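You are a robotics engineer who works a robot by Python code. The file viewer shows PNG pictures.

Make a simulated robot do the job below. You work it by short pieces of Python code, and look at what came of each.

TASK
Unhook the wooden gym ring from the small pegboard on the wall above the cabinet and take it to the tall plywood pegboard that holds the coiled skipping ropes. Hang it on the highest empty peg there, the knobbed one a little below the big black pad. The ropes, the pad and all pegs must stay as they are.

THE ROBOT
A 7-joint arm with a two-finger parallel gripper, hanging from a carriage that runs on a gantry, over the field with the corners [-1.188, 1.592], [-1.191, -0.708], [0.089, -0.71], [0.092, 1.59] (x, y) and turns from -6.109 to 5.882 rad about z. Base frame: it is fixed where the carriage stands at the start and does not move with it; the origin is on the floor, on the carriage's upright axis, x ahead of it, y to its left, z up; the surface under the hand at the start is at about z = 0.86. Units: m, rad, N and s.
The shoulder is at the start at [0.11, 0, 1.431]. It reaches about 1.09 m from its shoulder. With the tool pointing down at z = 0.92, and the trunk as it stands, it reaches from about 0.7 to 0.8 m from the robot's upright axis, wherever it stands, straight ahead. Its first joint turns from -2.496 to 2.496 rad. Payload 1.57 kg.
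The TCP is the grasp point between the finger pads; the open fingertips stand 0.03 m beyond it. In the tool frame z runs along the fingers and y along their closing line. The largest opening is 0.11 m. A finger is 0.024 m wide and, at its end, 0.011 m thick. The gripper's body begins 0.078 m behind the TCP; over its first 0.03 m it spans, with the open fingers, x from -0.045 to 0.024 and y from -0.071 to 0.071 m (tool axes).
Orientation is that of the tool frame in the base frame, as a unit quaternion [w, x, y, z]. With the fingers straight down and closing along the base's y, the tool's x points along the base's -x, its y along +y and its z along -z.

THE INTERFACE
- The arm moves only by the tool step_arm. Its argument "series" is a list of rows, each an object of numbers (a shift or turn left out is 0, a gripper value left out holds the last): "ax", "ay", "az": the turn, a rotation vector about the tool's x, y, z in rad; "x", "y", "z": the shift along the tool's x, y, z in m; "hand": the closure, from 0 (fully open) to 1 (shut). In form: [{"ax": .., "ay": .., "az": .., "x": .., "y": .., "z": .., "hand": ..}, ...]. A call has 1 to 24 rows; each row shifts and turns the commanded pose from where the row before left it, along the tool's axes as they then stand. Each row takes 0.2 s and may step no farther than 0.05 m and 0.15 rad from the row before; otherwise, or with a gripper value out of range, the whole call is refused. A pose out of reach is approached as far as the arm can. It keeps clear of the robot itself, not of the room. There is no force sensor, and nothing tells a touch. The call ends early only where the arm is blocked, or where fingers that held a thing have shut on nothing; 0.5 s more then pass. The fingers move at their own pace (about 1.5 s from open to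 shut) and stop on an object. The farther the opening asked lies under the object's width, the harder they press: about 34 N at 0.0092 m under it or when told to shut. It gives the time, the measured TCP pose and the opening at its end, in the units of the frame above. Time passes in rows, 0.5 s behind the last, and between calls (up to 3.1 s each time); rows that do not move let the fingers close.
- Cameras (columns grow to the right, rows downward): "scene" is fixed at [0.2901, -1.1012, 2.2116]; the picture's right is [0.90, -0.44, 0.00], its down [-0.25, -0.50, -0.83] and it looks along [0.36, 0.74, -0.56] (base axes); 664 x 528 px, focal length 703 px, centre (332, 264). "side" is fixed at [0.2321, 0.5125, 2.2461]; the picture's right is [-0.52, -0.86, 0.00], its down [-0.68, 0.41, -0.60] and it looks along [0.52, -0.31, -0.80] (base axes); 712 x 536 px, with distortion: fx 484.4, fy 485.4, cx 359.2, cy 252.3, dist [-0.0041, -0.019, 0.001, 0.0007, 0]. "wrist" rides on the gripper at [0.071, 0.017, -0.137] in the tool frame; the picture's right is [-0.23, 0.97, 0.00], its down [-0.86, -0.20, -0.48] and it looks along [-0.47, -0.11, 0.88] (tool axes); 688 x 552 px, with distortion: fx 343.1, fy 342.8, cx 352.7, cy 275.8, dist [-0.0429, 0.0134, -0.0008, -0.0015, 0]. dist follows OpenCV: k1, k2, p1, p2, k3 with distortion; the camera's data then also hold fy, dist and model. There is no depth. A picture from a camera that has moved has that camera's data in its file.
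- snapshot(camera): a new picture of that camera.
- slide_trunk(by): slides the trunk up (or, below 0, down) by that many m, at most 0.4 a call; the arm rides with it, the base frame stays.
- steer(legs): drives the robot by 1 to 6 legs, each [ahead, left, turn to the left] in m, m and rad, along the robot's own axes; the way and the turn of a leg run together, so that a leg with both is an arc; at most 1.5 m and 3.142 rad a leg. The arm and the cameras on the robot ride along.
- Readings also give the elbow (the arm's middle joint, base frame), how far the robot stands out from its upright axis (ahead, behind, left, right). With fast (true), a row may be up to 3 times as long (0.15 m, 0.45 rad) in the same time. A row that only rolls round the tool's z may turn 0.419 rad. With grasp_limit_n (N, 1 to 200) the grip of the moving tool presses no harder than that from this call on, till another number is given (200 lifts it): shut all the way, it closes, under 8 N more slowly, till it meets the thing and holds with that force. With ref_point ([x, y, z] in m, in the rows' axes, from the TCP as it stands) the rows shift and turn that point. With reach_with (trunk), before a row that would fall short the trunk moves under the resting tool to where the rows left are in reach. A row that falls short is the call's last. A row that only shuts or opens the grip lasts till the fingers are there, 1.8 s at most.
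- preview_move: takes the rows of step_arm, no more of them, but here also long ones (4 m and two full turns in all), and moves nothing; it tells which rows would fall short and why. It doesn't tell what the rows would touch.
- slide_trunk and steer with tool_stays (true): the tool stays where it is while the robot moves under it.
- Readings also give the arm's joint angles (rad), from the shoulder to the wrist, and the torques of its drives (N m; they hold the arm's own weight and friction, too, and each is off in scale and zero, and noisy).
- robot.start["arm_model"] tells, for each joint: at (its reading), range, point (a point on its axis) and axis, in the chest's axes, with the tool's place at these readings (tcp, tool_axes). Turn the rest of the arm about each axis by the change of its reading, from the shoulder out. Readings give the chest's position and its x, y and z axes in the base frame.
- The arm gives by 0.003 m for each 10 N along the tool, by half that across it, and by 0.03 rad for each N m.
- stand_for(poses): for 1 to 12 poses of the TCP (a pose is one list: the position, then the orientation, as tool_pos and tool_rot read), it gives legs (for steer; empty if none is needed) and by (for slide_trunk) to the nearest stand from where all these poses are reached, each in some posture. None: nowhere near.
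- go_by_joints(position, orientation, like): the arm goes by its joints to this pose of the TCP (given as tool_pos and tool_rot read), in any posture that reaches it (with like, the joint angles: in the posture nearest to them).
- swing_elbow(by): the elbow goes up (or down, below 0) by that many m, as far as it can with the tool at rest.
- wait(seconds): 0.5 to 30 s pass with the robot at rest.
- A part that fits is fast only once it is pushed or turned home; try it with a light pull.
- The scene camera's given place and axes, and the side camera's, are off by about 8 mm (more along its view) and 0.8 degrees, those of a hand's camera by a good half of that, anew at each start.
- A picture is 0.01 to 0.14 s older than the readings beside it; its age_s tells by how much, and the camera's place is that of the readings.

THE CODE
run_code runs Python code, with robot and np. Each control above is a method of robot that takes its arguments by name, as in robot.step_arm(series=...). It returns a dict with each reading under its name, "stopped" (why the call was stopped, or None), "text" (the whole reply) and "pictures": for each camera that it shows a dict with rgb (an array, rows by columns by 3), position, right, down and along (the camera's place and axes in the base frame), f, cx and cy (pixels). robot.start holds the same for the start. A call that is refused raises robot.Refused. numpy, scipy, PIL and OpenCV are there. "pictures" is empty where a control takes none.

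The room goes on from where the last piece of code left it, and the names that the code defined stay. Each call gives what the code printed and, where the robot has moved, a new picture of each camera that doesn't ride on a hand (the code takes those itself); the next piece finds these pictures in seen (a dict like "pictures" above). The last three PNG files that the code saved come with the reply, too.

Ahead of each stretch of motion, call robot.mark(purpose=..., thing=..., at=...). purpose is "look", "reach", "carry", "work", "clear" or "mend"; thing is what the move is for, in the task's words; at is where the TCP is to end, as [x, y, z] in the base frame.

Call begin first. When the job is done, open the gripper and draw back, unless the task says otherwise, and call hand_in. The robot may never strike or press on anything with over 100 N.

Request:
begin()

```text
The code runs in /workdir/runs/start0.
clock: 0.0
tool_pos: [0.755, -0.2269, 0.9993]
tool_rot: [0.0, 0.001, 1.0, 0.0]
gripper_width: 0.1099
joint angles: [0.129, 0.482, 0.147, 0.127, 0.038, -0.654, -0.407]
joint torques: [-2.81, 17.58, -0.61, 4.5, -0.26, -0.2, -0.23]
elbow: [0.5527, -0.1394, 1.254]
trunk travel left (down, up): [-0.284, 0.311]
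robot x, y, heading: [0.0027, -0.0001, 0.003]
stands out: [0.819, 0.14, 0.104, 0.298]
chest position: [-0.0002, 0.0, 1.3472]
chest axes: [[1.0, 0.0, 0.0], [0.0, 1.0, 0.0], [0.0, 0.0, 1.0]]
at 0 s; pictures: scene, side
```

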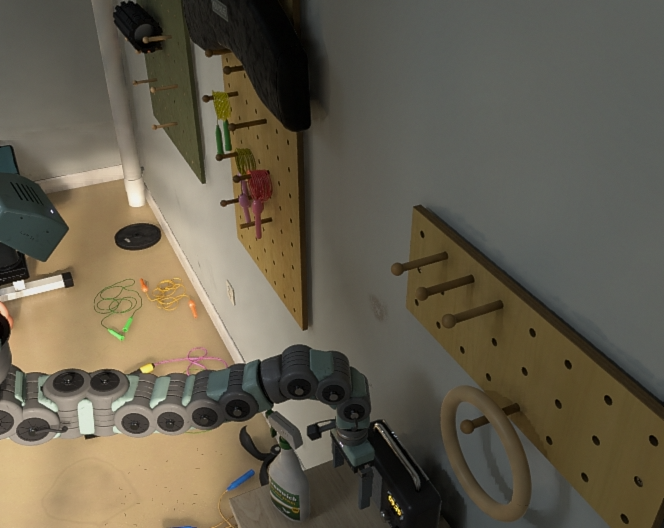

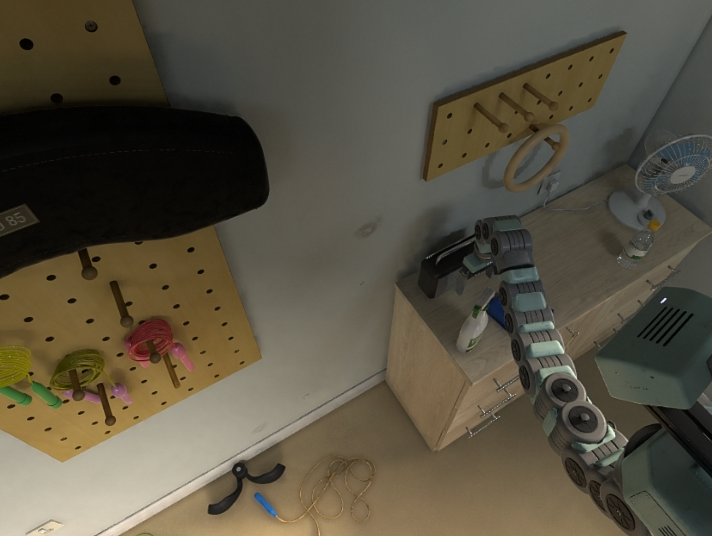

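```python
import json
from PIL import Image
s=robot.start
for k,v in s.items():
    if k!='pictures': print(k,v)
for c,p in s['pictures'].items():
    print(c,{k:v for k,v in p.items() if k!='rgb'})
w=robot.snapshot(camera='wrist')
print(w['text'])
p=w['pictures']['wrist'];print({k:v for k,v in p.items() if k!='rgb'})
Image.fromarray(p['rgb']).save('w0.png')
def crop(p,box,sc,name):
    im=Image.fromarray(p['rgb']).crop(box)
    im=im.resize((im.width*sc,im.height*sc),Image.BICUBIC); im.save(name)
S0=s['pictures']
crop(S0['scene'],(170,0,340,270),4,'a.png')
crop(S0['side'],(0,200,280,470),4,'b.png')
```

```text
stopped None
text clock: 0.0
tool_pos: [0.755, -0.2269, 0.9993]
tool_rot: [0.0, 0.001, 1.0, 0.0]
gripper_width: 0.1099
joint angles: [0.129, 0.482, 0.147, 0.127, 0.038, -0.654, -0.407]
joint torques: [-2.81, 17.58, -0.61, 4.5, -0.26, -0.2, -0.23]
elbow: [0.5527, -0.1394, 1.254]
trunk travel left (down, up): [-0.284, 0.311]
robot x, y, heading: [0.0027, -0.0001, 0.003]
stands out: [0.819, 0.14, 0.104, 0.298]
chest position: [-0.0002, 0.0, 1.3472]
chest axes: [[1.0, 0.0, 0.0], [0.0, 1.0, 0.0], [0.0, 0.0, 1.0]]
clock 0.0
tool_pos [0.755, -0.2269, 0.9993]
tool_rot [0.0, 0.001, 1.0, 0.0]
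gripper_width 0.1099
joint angles [0.129, 0.482, 0.147, 0.127, 0.038, -0.654, -0.407]
joint torques [-2.81, 17.58, -0.61, 4.5, -0.26, -0.2, -0.23]
elbow [0.5527, -0.1394, 1.254]
trunk travel left (down, up) [-0.284, 0.311]
robot x, y, heading [0.0027, -0.0001, 0.003]
stands out [0.819, 0.14, 0.104, 0.298]
chest position [-0.0002, 0.0, 1.3472]
chest axes [[1.0, 0.0, 0.0], [0.0, 1.0, 0.0], [0.0, 0.0, 1.0]]
arm_model {'at': [0.12898, 0.48241, 0.14696, 0.12758, 0.03875, -0.65397, -0.40579], 'range': [[-2.46091, 2.46091], [-0.41888, 0.64577], [-0.62832, 0.62832], [-0.29671, 0.64577], [-2.86234, 2.86234], [-0.68068, 0.68068], [-3.00197, 3.00197]], 'point': [[0.11, 0.0, 0.085], [0.1931, -0.0108, -0.0948], [0.3194, -0.0368, -0.1108], [0.5545, -0.1412, -0.0921], [0.6098, -0.165, -0.0672], [0.7542, -0.2271, -0.1133], [0.7542, -0.2271, -0.1733]], 'axis': [[0.0, 0.0, -1.0], [-0.3857, -2.9751, 0.0], [-0.2449, 0.0318, -1.9847], [-1.6327, -3.6488, 0.1431], [0.8493, -0.3651, 0.3814], [-1.1848, -2.7561, 0.0], [0.0, 0.0, -1.0]], 'slides': [False, False, False, False, False, False, False], 'tcp': [0.7542, -0.2271, -0.3463], 'tool_axes': [[-1.0, 0.0001, 0.0], [0.0001, 1.0, 0.0], [0.0, 0.0, -1.0]]}
scene {'position': array([ 0.2901, -1.1012,  2.2116]), 'right': array([ 0.8981, -0.4399,  0.    ]), 'down': array([-0.2456, -0.5015, -0.8296]), 'along': array([ 0.3649,  0.745 , -0.5584]), 'f': 703.3, 'cx': 332.0, 'cy': 264.0, 'age_s': 0.089}
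wrist {'position': array([ 0.6822, -0.2092,  1.138 ]), 'right': array([2.274e-01, 9.738e-01, 8.000e-04]), 'down': array([ 0.8554, -0.2002,  0.4776]), 'along': array([ 0.4652, -0.108 , -0.8786]), 'f': 343.1, 'cx': 352.7, 'cy': 275.8, 'fy': 342.8, 'dist': array([-0.0429,  0.0134, -0.0008, -0.0015,  0.    ]), 'model': 'radial', 'age_s': 0.023}
side {'position': array([0.2321, 0.5125, 2.2461]), 'right': array([-0.5175, -0.8557,  0.    ]), 'down': array([-0.6814,  0.4121, -0.6049]), 'along': array([ 0.5176, -0.313 , -0.7963]), 'f': 484.4, 'cx': 359.2, 'cy': 252.3, 'fy': 485.4, 'dist': array([-0.0041, -0.019 ,  0.001 ,  0.0007,  0.    ]), 'model': 'radial', 'age_s': 0.042}
taken
{'position': array([ 0.6822, -0.2092,  1.138 ]), 'right': array([2.274e-01, 9.738e-01, 8.000e-04]), 'down': array([ 0.8554, -0.2002,  0.4776]), 'along': array([ 0.4652, -0.108 , -0.8786]), 'f': 343.1, 'cx': 352.7, 'cy': 275.8, 'fy': 342.8, 'dist': array([-0.0429,  0.0134, -0.0008, -0.0015,  0.    ]), 'model': 'radial', 'age_s': 0.023}
at 0 s; pictures: w0.png, a.png, b.png
```

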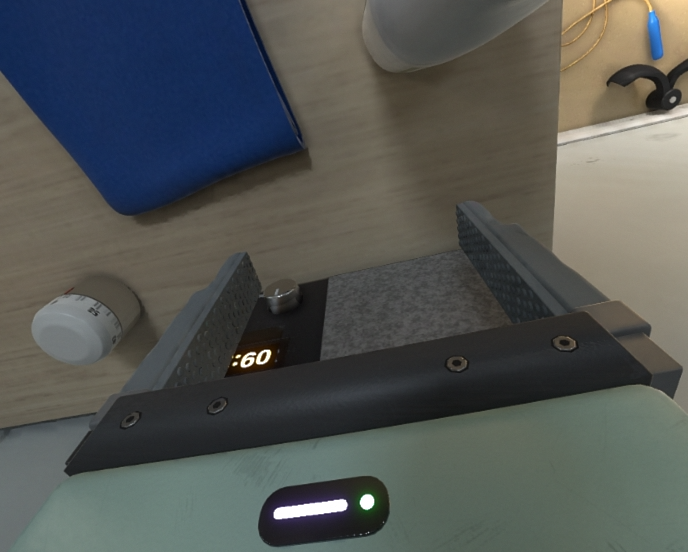

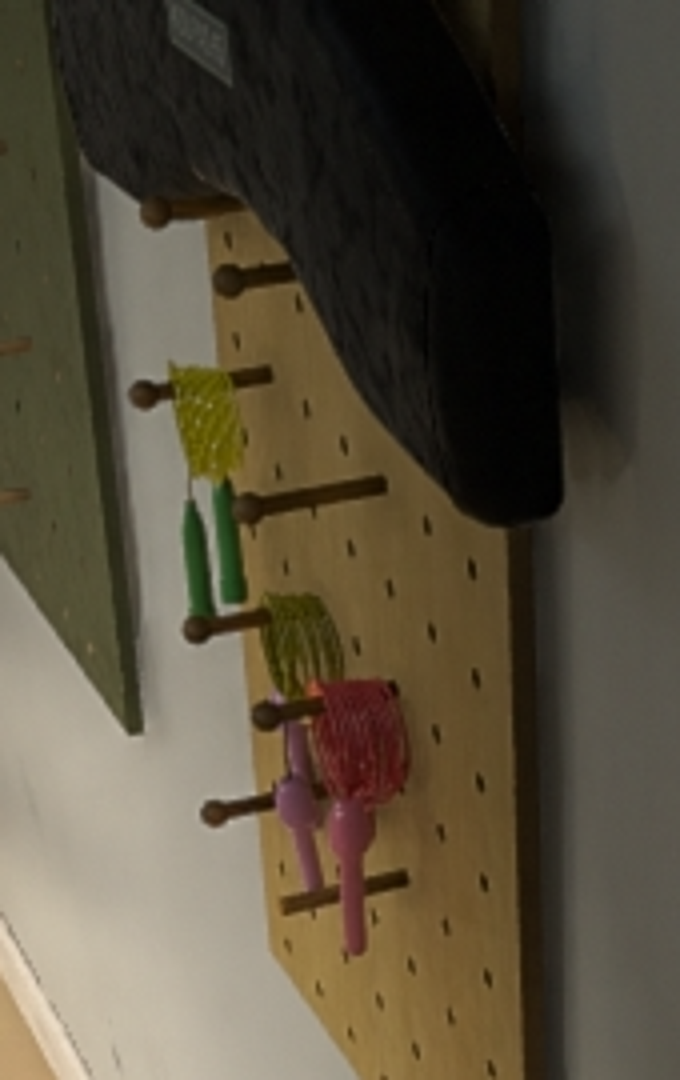

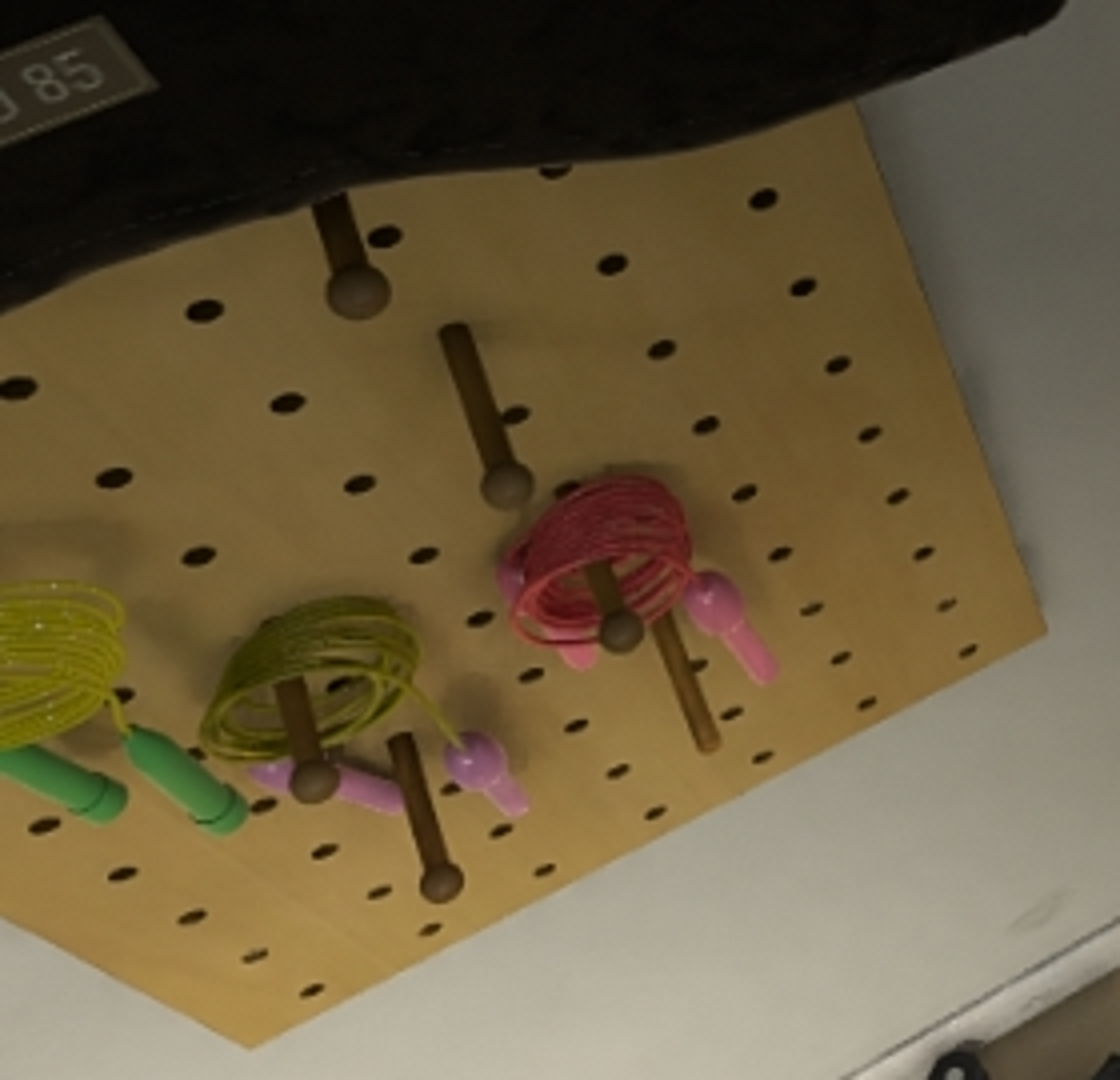

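```python
import cv2
def crop(p,box,sc,name,gamma=1.0):
    a=p['rgb'].astype(float)/255
    a=(a**gamma*255).astype(np.uint8)
    im=Image.fromarray(a).crop(box)
    im=im.resize((im.width*sc,im.height*sc),Image.BICUBIC); im.save(name)
crop(S0['scene'],(370,190,664,528),3,'a.png',0.7)
crop(S0['side'],(410,20,640,220),5,'b.png',0.7)
crop(S0['side'],(0,0,300,330),3,'c.png',0.5)
```

```text
at 0 s; pictures: a.png, b.png, c.png
```

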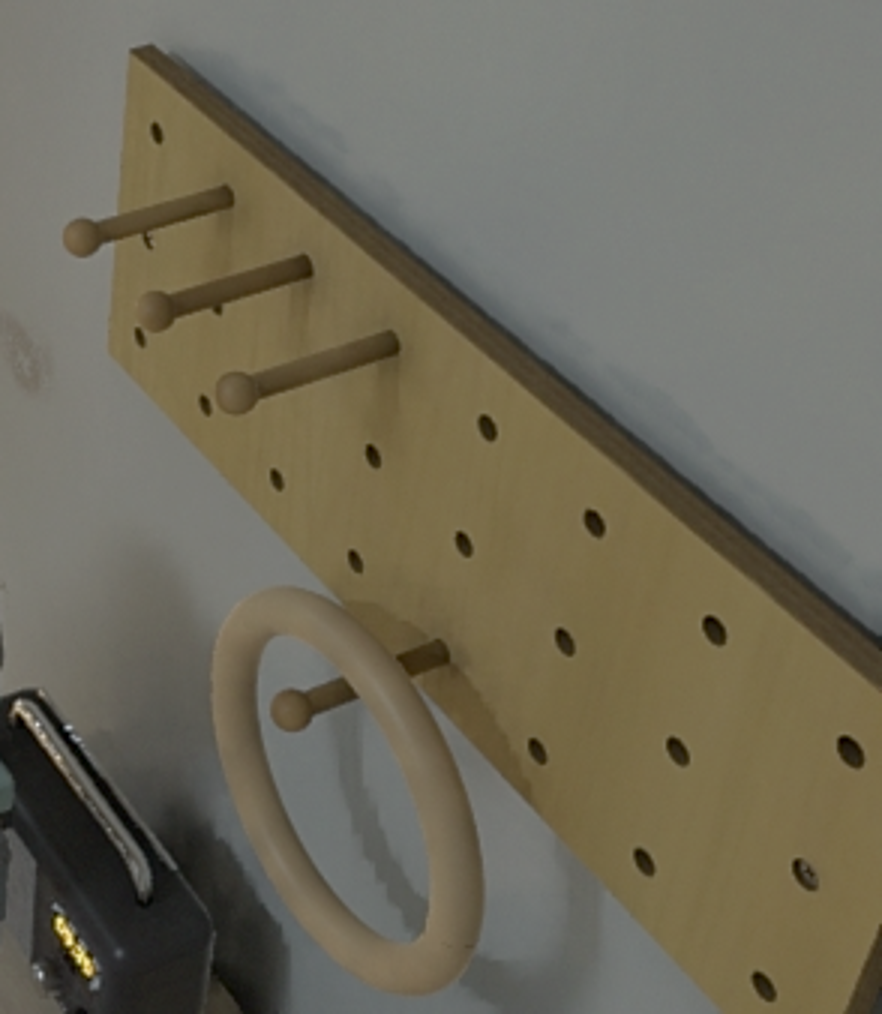

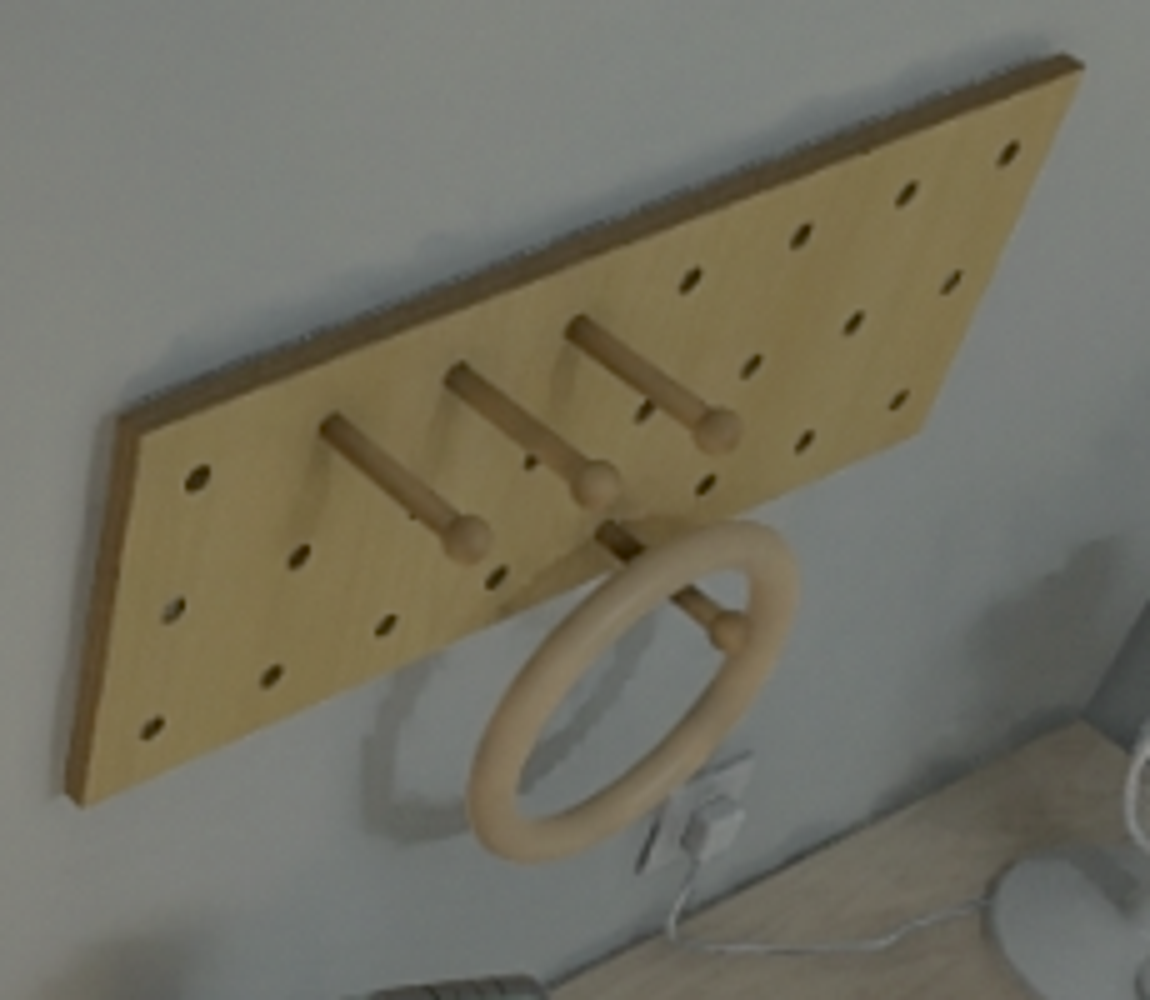

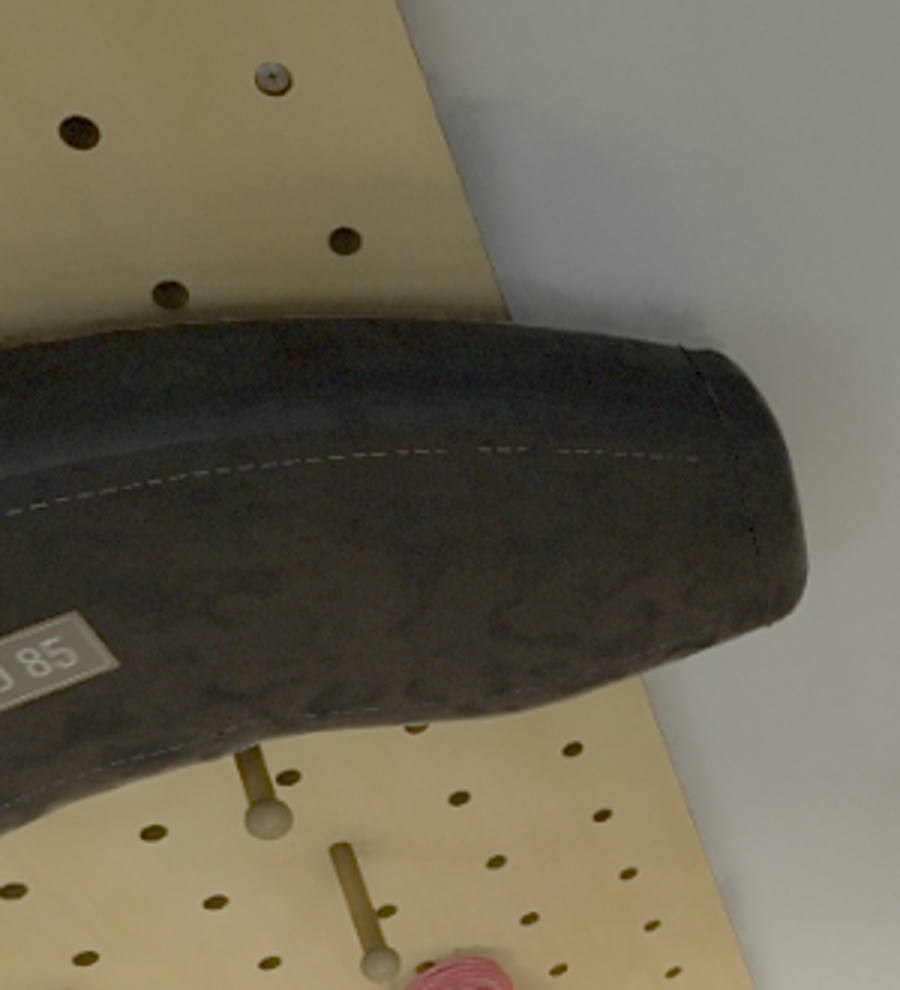

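```python
from scipy.spatial.transform import Rotation as Rot
from scipy.optimize import least_squares
def camK(p):
    K=np.array([[p['f'],0,p['cx']],[0,p.get('fy',p['f']),p['cy']],[0,0,1.]]); d=np.array(p.get('dist',np.zeros(5)),float); return K,d
def camR(p):
    M=np.array([p['right'],p['down'],p['along']]).T
    u,_,vt=np.linalg.svd(M); return u@vt
def ray(p,uv):
    K,d=camK(p)
    n=cv2.undistortPoints(np.array(uv,float).reshape(1,1,2),K,d).ravel()
    v=camR(p)@np.array([n[0],n[1],1]); return np.array(p['position']),v/np.linalg.norm(v)
def proj(p,X):
    K,d=camK(p); X=np.atleast_2d(X)
    Xc=(X-np.array(p['position']))@camR(p)
    return cv2.projectPoints(Xc.astype(float),np.zeros(3),np.zeros(3),K,d)[0].reshape(-1,2)
def tri(obs):
    A=np.zeros((3,3));b=np.zeros(3);rs=[]
    for p,uv in obs:
        o,v=ray(p,uv);M=np.eye(3)-np.outer(v,v);A+=M;b+=M@o;rs.append((o,M))
    X=np.linalg.solve(A,b)
    return X,[round(float(np.linalg.norm(M@(X-o))),4) for o,M in rs]
def cv(box,sc): return lambda u,v:(box[0]+u/sc-0.5,box[1]+v/sc-0.5)
a1=cv((370,190),3);b1=cv((410,20),5);a2=cv((170,0),4);b2=cv((0,200),4)
C={
'k1':(a1(82,237),b1(467,538)),'k2':(a1(156,311),b1(596,484)),'k3':(a1(236,392),b1(717,430)),'kr':(a1(291,709),b1(730,632)),
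't1':(a1(156,132),b1(198,478)),'t5':(a1(487,427),b1(690,280)),'t6':(a1(594,523),b1(801,236)),'t7':(a1(714,630),b1(906,193)),'t8':(a1(850,750),b1(1008,153)),
'm5':(a1(463,543),b1(645,410)),'m6':(a1(565,641),b1(751,366)),'m7':(a1(678,751),b1(853,322)),'m8':(a1(806,873),b1(951,282)),
'b1':(a1(140,336),b1(152,727)),'b2':(a1(205,404),b1(271,676)),'b3':(a1(277,479),b1(386,625)),'b4':(a1(355,560),b1(496,577)),'b6':(a1(537,750),b1(706,485)),'b7':(a1(644,861),b1(804,441)),'b8':(a1(764,986),b1(898,400)),
'c1':(a1(131,52),b1(141,435)),'c2':(a1(109,350),b1(84,806)),
'K1':(a2(228,280),b2(358,291)),'K2':(a2(247,508),b2(506,484)),'Kred':(a2(266,715),b2(621,630)),'Kol':(a2(197,629),b2(314,779)),'Klow':(a2(214,812),b2(441,882)),'plain':(a2(283,907),b2(708,745)),
'Cfar':(a2(271,950),b2(250,1049)),'Cnear':((303.5,329),b2(1047,630)),
}
for k,(u1,u2) in C.items():
    X,r=tri([(S0['scene'],u1),(S0['side'],u2)]);print(k,X.round(4),r)
print('alt',tri([(S0['scene'],a2(155,212)),(S0['side'],b2(358,291))]))
crop(S0['scene'],(170,0,330,140),7,'a.png',0.5)
```

```text
k1 [ 0.8371 -0.2447  1.5249] [0.0027, 0.0027]
k2 [ 0.8367 -0.325   1.5245] [0.0024, 0.0024]
k3 [ 0.8366 -0.4041  1.5249] [0.003, 0.003]
kr [ 0.8363 -0.4833  1.3646] [0.0029, 0.0029]
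t1 [ 0.9372 -0.1648  1.5251] [0.0025, 0.0025]
t5 [ 0.9362 -0.4841  1.5247] [0.0033, 0.0033]
t6 [ 0.9358 -0.5643  1.5245] [0.0035, 0.0035]
t7 [ 0.9358 -0.6439  1.5245] [0.0039, 0.0039]
t8 [ 0.9352 -0.7236  1.5248] [0.0037, 0.0037]
m5 [ 0.9362 -0.4842  1.4453] [0.0035, 0.0035]
m6 [ 0.9362 -0.5642  1.4448] [0.0034, 0.0034]
m7 [ 0.9361 -0.6442  1.4449] [0.004, 0.004]
m8 [ 0.9359 -0.7238  1.4447] [0.0036, 0.0036]
b1 [ 0.9383 -0.1649  1.3657] [0.0028, 0.0028]
b2 [ 0.9377 -0.2443  1.3652] [0.0027, 0.0027]
b3 [ 0.9376 -0.3245  1.365 ] [0.003, 0.003]
b4 [ 0.9372 -0.4039  1.365 ] [0.0031, 0.0031]
b6 [ 0.936  -0.564   1.3651] [0.0035, 0.0035]
b7 [ 0.9361 -0.6439  1.365 ] [0.0039, 0.0039]
b8 [ 0.9362 -0.7238  1.3642] [0.0041, 0.0041]
c1 [ 0.9395 -0.1267  1.5624] [0.0024, 0.0024]
c2 [ 0.9396 -0.1267  1.3269] [0.0023, 0.0023]
K1 [0.842  0.6559 1.6032] [0.0004, 0.0004]
K2 [0.8423 0.6563 1.4437] [0.001, 0.001]
Kred [0.8428 0.6556 1.2845] [0.0006, 0.0006]
Kol [0.8443 0.8166 1.2835] [0.0003, 0.0003]
Klow [0.8437 0.8164 1.1248] [0.0005, 0.0005]
plain [0.8442 0.6569 1.1228] [0.0011, 0.0011]
Cfar [0.9481 1.0361 0.8453] [0.0006, 0.0006]
Cnear [0.947  0.4357 0.8499] [0.0011, 0.0011]
alt (array([0.79288676, 0.64413603, 1.65690035]), [0.001, 0.001])
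at 0 s; pictures: a.png
```

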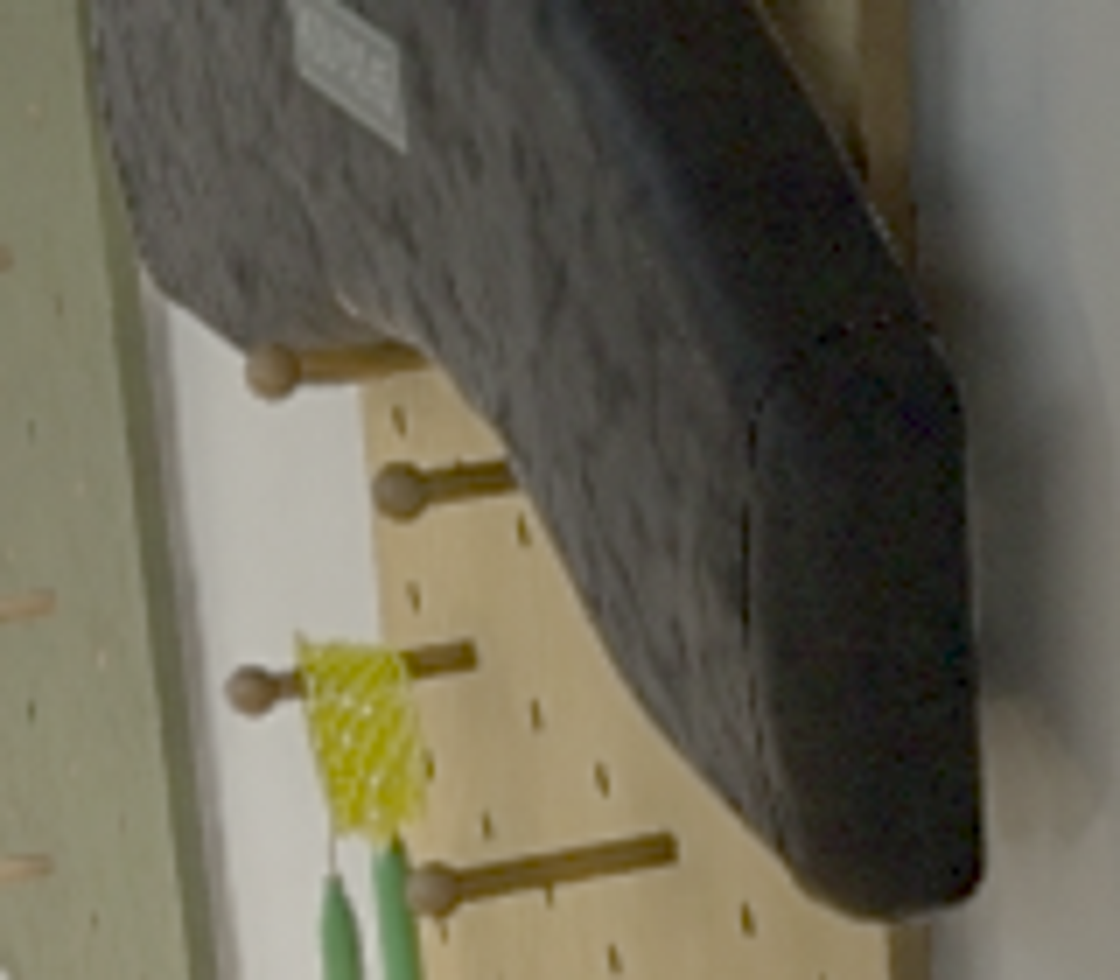

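```python
def onx(p,uv,x):
    o,v=ray(p,uv);return o+v*(x-o[0])/v[0]
for uv in [(155,212),(228,280),(143,393),(247,508),(197,629)]:
    X=onx(S0['scene'],a2(*uv),0.8435);print(uv,X.round(3),proj(S0['side'],X))
for x in [0.79,0.8,0.82,0.84,0.86,0.88,0.9]:
    X=onx(S0['scene'],a2(155,212),x);print(X.round(3),proj(S0['side'],X))
# holes on tall board from side
for uv in [(384,237),(204,311),(15,388),(554,171),(763,199),(612,264),(454,330),(287,403),(113,477),(514,414),(661,349),(803,287)]:
    print(uv,onx(S0['side'],b2(*uv),0.945).round(3))
c1=cv((0,0),3)
for uv in [(273,78),(79,132),(344,240),(170,294)]:
    print(uv,onx(S0['side'],c1(*uv),0.945).round(3))
a3=cv((170,0),7)
print(tri([(S0['scene'],a3(405,150)),(S0['side'],c1(119,662))]))
print(tri([(S0['scene'],a3(400,68)),(S0['side'],c1(78,611))]))
crop(S0['scene'],(190,25,260,95),14,'a.png',0.5)
crop(S0['side'],(0,220,140,340),8,'b.png',0.5)
```

```text
(155, 212) [0.844 0.817 1.603] [[-17.43671431 316.83857278]]
(228, 280) [0.844 0.662 1.601] [[ 85.88415786 274.14573576]]
(143, 393) [0.844 0.897 1.444] [[-10.51868427 383.11378308]]
(247, 508) [0.844 0.663 1.44 ] [[123.43659847 322.92064805]]
(197, 629) [0.844 0.815 1.284] [[ 78.93619196 394.08720442]]
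[0.79  0.632 1.662] [[ 96.29187407 267.67074979]]
[0.8   0.666 1.651] [[ 74.34773283 277.09800686]]
[0.82  0.736 1.629] [[ 31.35651113 295.64052041]]
[0.84  0.805 1.607] [[-10.29892228 313.7253233 ]]
[0.86  0.874 1.585] [[-50.41446607 331.28822419]]
[0.88  0.944 1.562] [[-88.74462522 348.24859844]]
[0.9   1.013 1.54 ] [[-125.00360505  364.50947721]]
(384, 237) [0.945 0.657 1.522]
(204, 311) [0.945 0.737 1.522]
(15, 388) [0.945 0.818 1.523]
(554, 171) [0.945 0.578 1.519]
(763, 199) [0.945 0.496 1.442]
(612, 264) [0.945 0.576 1.442]
(454, 330) [0.945 0.656 1.443]
(287, 403) [0.945 0.737 1.442]
(113, 477) [0.945 0.817 1.443]
(514, 414) [0.945 0.656 1.363]
(661, 349) [0.945 0.576 1.363]
(803, 287) [0.945 0.495 1.362]
(273, 78) [0.945 0.495 1.924]
(79, 132) [0.945 0.576 1.924]
(344, 240) [0.945 0.495 1.843]
(170, 294) [0.945 0.576 1.843]
(array([0.85995621, 0.67081771, 1.72264787]), [0.0005, 0.0005])
(array([0.86254685, 0.6721756 , 1.75332603]), [0.0031, 0.0031])
at 0 s; pictures: a.png, b.png
```

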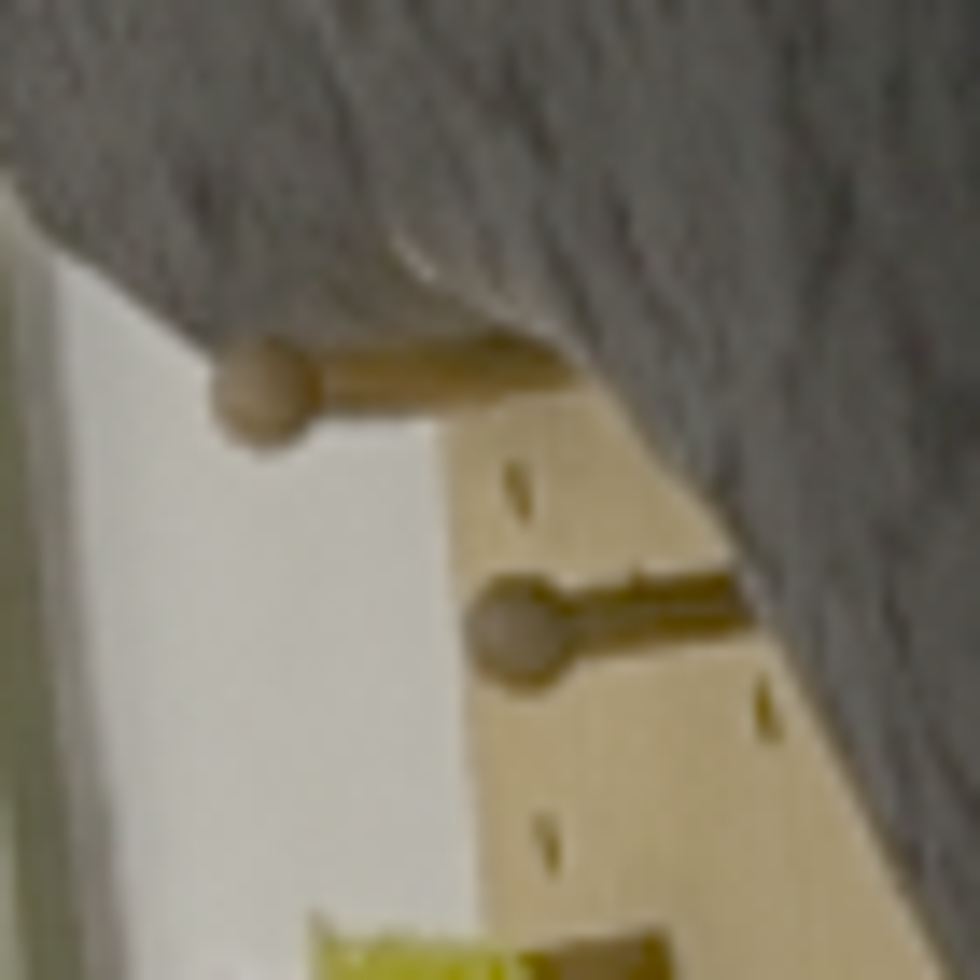

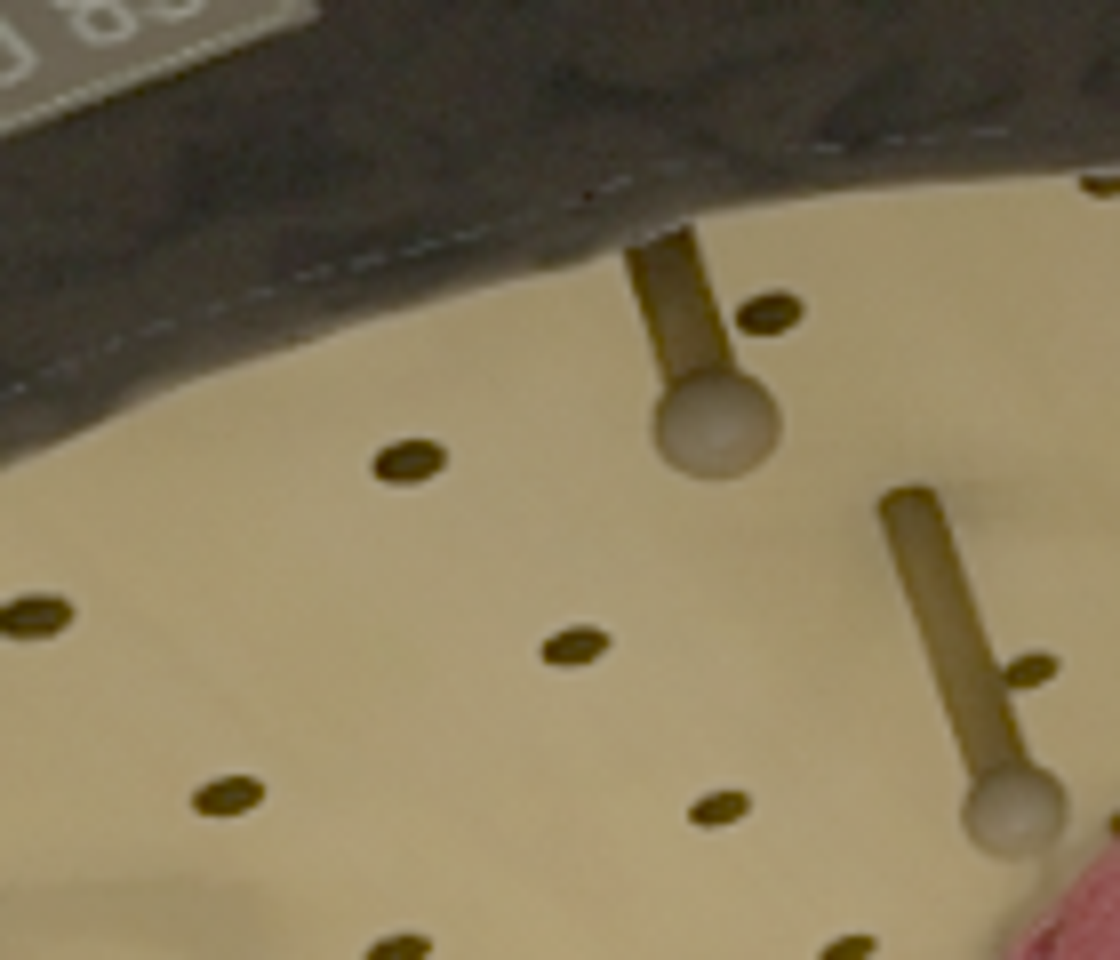

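```python
sc_out=[(290,586),(250,596),(222,627),(211,680),(216,750),(240,830),(280,905),(330,963),(380,990),(420,995),(458,978),(481,930),(484,880),(472,810),(446,745),(410,680),(370,630),(330,598)]
sc_in=[(285,635),(264,648),(257,690),(263,750),(290,825),(330,890),(370,930),(405,941),(424,928),(430,880),(420,820),(395,760),(340,675),(315,646)]
sd_out=[(740,520),(690,530),(640,555),(580,602),(525,665),(485,735),(469,795),(485,843),(530,863),(580,853),(640,822),(700,768),(755,695),(790,630),(801,580),(783,537)]
sd_in=[(735,569),(700,578),(650,612),(590,668),(545,730),(521,785),(525,815),(550,819),(600,795),(660,743),(710,685),(748,600)]
obsR=[(S0['scene'],a1(*u)) for u in sc_out+sc_in]+[(S0['side'],b1(*u)) for u in sd_out+sd_in]
def circ(c,yaw,pit,R,n=720):
    M=Rot.from_euler('zy',[yaw,pit]).as_matrix();t=np.linspace(0,2*np.pi,n,endpoint=False)
    return c+R*(np.outer(np.cos(t),M[:,1])+np.outer(np.sin(t),M[:,2]))
def ringres(q,rays):
    P=circ(q[:3],q[3],q[4],q[5]);out=[]
    for o,v in rays:
        D=P-o;d=np.linalg.norm(D-np.outer(D@v,v),axis=1).min();out.append(d-q[6])
    return np.array(out)
rays=[ray(*o) for o in obsR]
f=least_squares(ringres,[0.89,-0.484,1.31,0,0,0.08,0.012],args=(rays,));print(f.x.round(4),f.fun.std())

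# bundle adjust the two fixed cameras
def adj(p,q):
    p2=dict(p);M=Rot.from_rotvec(q[3:]).as_matrix()@camR(p)
    p2['position']=np.array(p['position'])+q[:3];p2['right'],p2['down'],p2['along']=M.T;return p2
keys=list(C)
X0=np.array([tri([(S0['scene'],C[k][0]),(S0['side'],C[k][1])])[0] for k in keys])
grid={'t1':(0,0),'t5':(4,0),'t6':(5,0),'t7':(6,0),'t8':(7,0),'m5':(4,1),'m6':(5,1),'m7':(6,1),'m8':(7,1),'b1':(0,2),'b2':(1,2),'b3':(2,2),'b4':(3,2),'b6':(5,2),'b7':(6,2),'b8':(7,2)}
def ba(z):
    pa=adj(S0['scene'],z[:6]);pb=adj(S0['side'],z[6:12]);X=z[12:].reshape(-1,3)
    r=[((proj(pa,X)-np.array([C[k][0] for k in keys]))/0.4).ravel(),((proj(pb,X)-np.array([C[k][1] for k in keys]))/0.4).ravel()]
    r+=[z[0:3]/0.006,z[3:6]/0.009,z[6:9]/0.006,z[9:12]/0.009]
    P=dict(zip(keys,X))
    for a,b in [('t1','t8'),('b1','b8'),('Kred','Kol'),('Cfar','Cnear')]: r.append([(P[a][2]-P[b][2])/0.001])
    for a,b in [('t1','b1'),('t8','b8'),('K1','Kred'),('Kol','Klow'),('K1','K2')]: r.append((P[a][:2]-P[b][:2])/0.001)
    return np.concatenate(r)
g=least_squares(ba,np.r_[np.zeros(12),X0.ravel()]);print(g.x[:12].round(4),g.fun.std())
PA=adj(S0['scene'],g.x[:6]);PB=adj(S0['side'],g.x[6:12]);PX=dict(zip(keys,g.x[12:].reshape(-1,3)))
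for k in keys: print(k,PX[k].round(4))
rays=[ray(PA,a1(*u)) for u in sc_out+sc_in]+[ray(PB,b1(*u)) for u in sd_out+sd_in]
f=least_squares(ringres,[0.89,-0.484,1.31,0,0,0.08,0.012],args=(rays,));print(f.x.round(4),f.fun.std())
```

```text
[ 8.7760e-01 -4.8300e-01  1.2821e+00  5.0000e-04  1.2100e-02  1.0310e-01
  1.3800e-02] 0.0028483466537068446
[ 0.0004  0.      0.0009  0.0004  0.0017  0.0024 -0.0004 -0.     -0.0009
 -0.0005  0.0046 -0.0039] 0.2061934513578088
k1 [ 0.8308 -0.2454  1.5252]
k2 [ 0.8305 -0.3255  1.525 ]
k3 [ 0.8302 -0.4046  1.5253]
kr [ 0.8295 -0.4836  1.3656]
t1 [ 0.9306 -0.1657  1.5254]
t5 [ 0.9291 -0.4847  1.5252]
t6 [ 0.9285 -0.5647  1.5251]
t7 [ 0.9282 -0.6442  1.5251]
t8 [ 0.9278 -0.7237  1.5255]
m5 [ 0.9288 -0.4847  1.446 ]
m6 [ 0.9288 -0.5645  1.4456]
m7 [ 0.9283 -0.6444  1.4457]
m8 [ 0.9282 -0.7238  1.4458]
b1 [ 0.9309 -0.1657  1.3663]
b2 [ 0.9304 -0.245   1.3662]
b3 [ 0.9302 -0.3252  1.3659]
b4 [ 0.9298 -0.4044  1.3659]
b6 [ 0.9284 -0.5642  1.3662]
b7 [ 0.9282 -0.6439  1.3662]
b8 [ 0.9279 -0.7237  1.3659]
c1 [ 0.9328 -0.1277  1.5626]
c2 [ 0.9322 -0.1276  1.328 ]
K1 [0.8349 0.6521 1.605 ]
K2 [0.8349 0.6524 1.4465]
Kred [0.835  0.6519 1.2876]
Kol [0.8359 0.8112 1.2876]
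Klow [0.8356 0.8113 1.129 ]
plain [0.8361 0.653  1.1265]
Cfar [0.9375 1.0279 0.8531]
Cnear [0.9379 0.4329 0.8533]
[ 0.87   -0.4847  1.2841 -0.      0.0138  0.1028  0.0138] 0.0007501537893227024
at 0 s; pictures: none, as the robot has not moved
```

```python
def Rq(q): return Rot.from_quat([q[1],q[2],q[3],q[0]])
def qR(R): q=R.as_quat(); return [float(q[3]),float(q[0]),float(q[1]),float(q[2])]
def mkrows(p0,R0,poses):
    rows=[];p=np.array(p0,float);R=R0
    for P,Q,h in poses:
        d=R.inv().apply(np.array(P)-p);a=(R.inv()*Q).as_rotvec()
        r=dict(x=float(d[0]),y=float(d[1]),z=float(d[2]),ax=float(a[0]),ay=float(a[1]),az=float(a[2]))
        if h is not None: r['hand']=float(h)
        rows.append(r);p=np.array(P,float);R=Q
    return rows
def rowmax(rows): return max(np.linalg.norm([r['x'],r['y'],r['z']]) for r in rows),max(np.linalg.norm([r['ax'],r['ay'],r['az']]) for r in rows)
def slerp(R0,R1,t): return R0*Rot.from_rotvec((R0.inv()*R1).as_rotvec()*t)
def bez(P,t):
    P=[np.array(x,float) for x in P]
    while len(P)>1: P=[a*(1-t)+b*t for a,b in zip(P[:-1],P[1:])]
    return P[0]
def ease(t): t=np.clip(t,0,1);return t*t*(3-2*t)
RH=Rot.from_matrix(np.array([[0,0,-1],[0,1,0],[1,0,0]]).T)
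RG=Rot.from_euler('x',45,degrees=True)*RH
print(RG.as_matrix().round(3))
pre=np.array([0.765,-0.4105,1.3565]);gr=np.array([0.873,-0.4105,1.3565])
print(robot.stand_for(poses=[list(pre)+qR(RG),list(gr)+qR(RG),[0.74,-0.4105,1.40]+qR(RG)])['text'])
p0=np.array(s['tool_pos']);R0=Rq(s['tool_rot'])
N=22;poses=[]
for i in range(1,N+1):
    t=i/N
    poses.append((bez([p0,p0+[-0.005,-0.01,0.15],pre+[-0.03,0.02,-0.08],pre],ease(t)),slerp(R0,RG,ease((t-0.12)/0.88)),0.3*ease((t-0.4)/0.6)))
rows=mkrows(p0,R0,poses);print(rowmax(rows))
print(robot.preview_move(series=rows)['text'])
crop(S0['scene'],(220,330,460,528),5,'a.png',0.6)
crop(S0['side'],(400,200,580,380),6,'b.png',0.6)
```

```text
[[ 0.     0.     1.   ]
 [ 0.707  0.707  0.   ]
 [-0.707  0.707  0.   ]]
legs: []
by: 0.0
(np.float64(0.03040717617046326), np.float64(0.1328721610570646))
every row is in reach
at 0 s; pictures: scene, side, a.png, b.png
```

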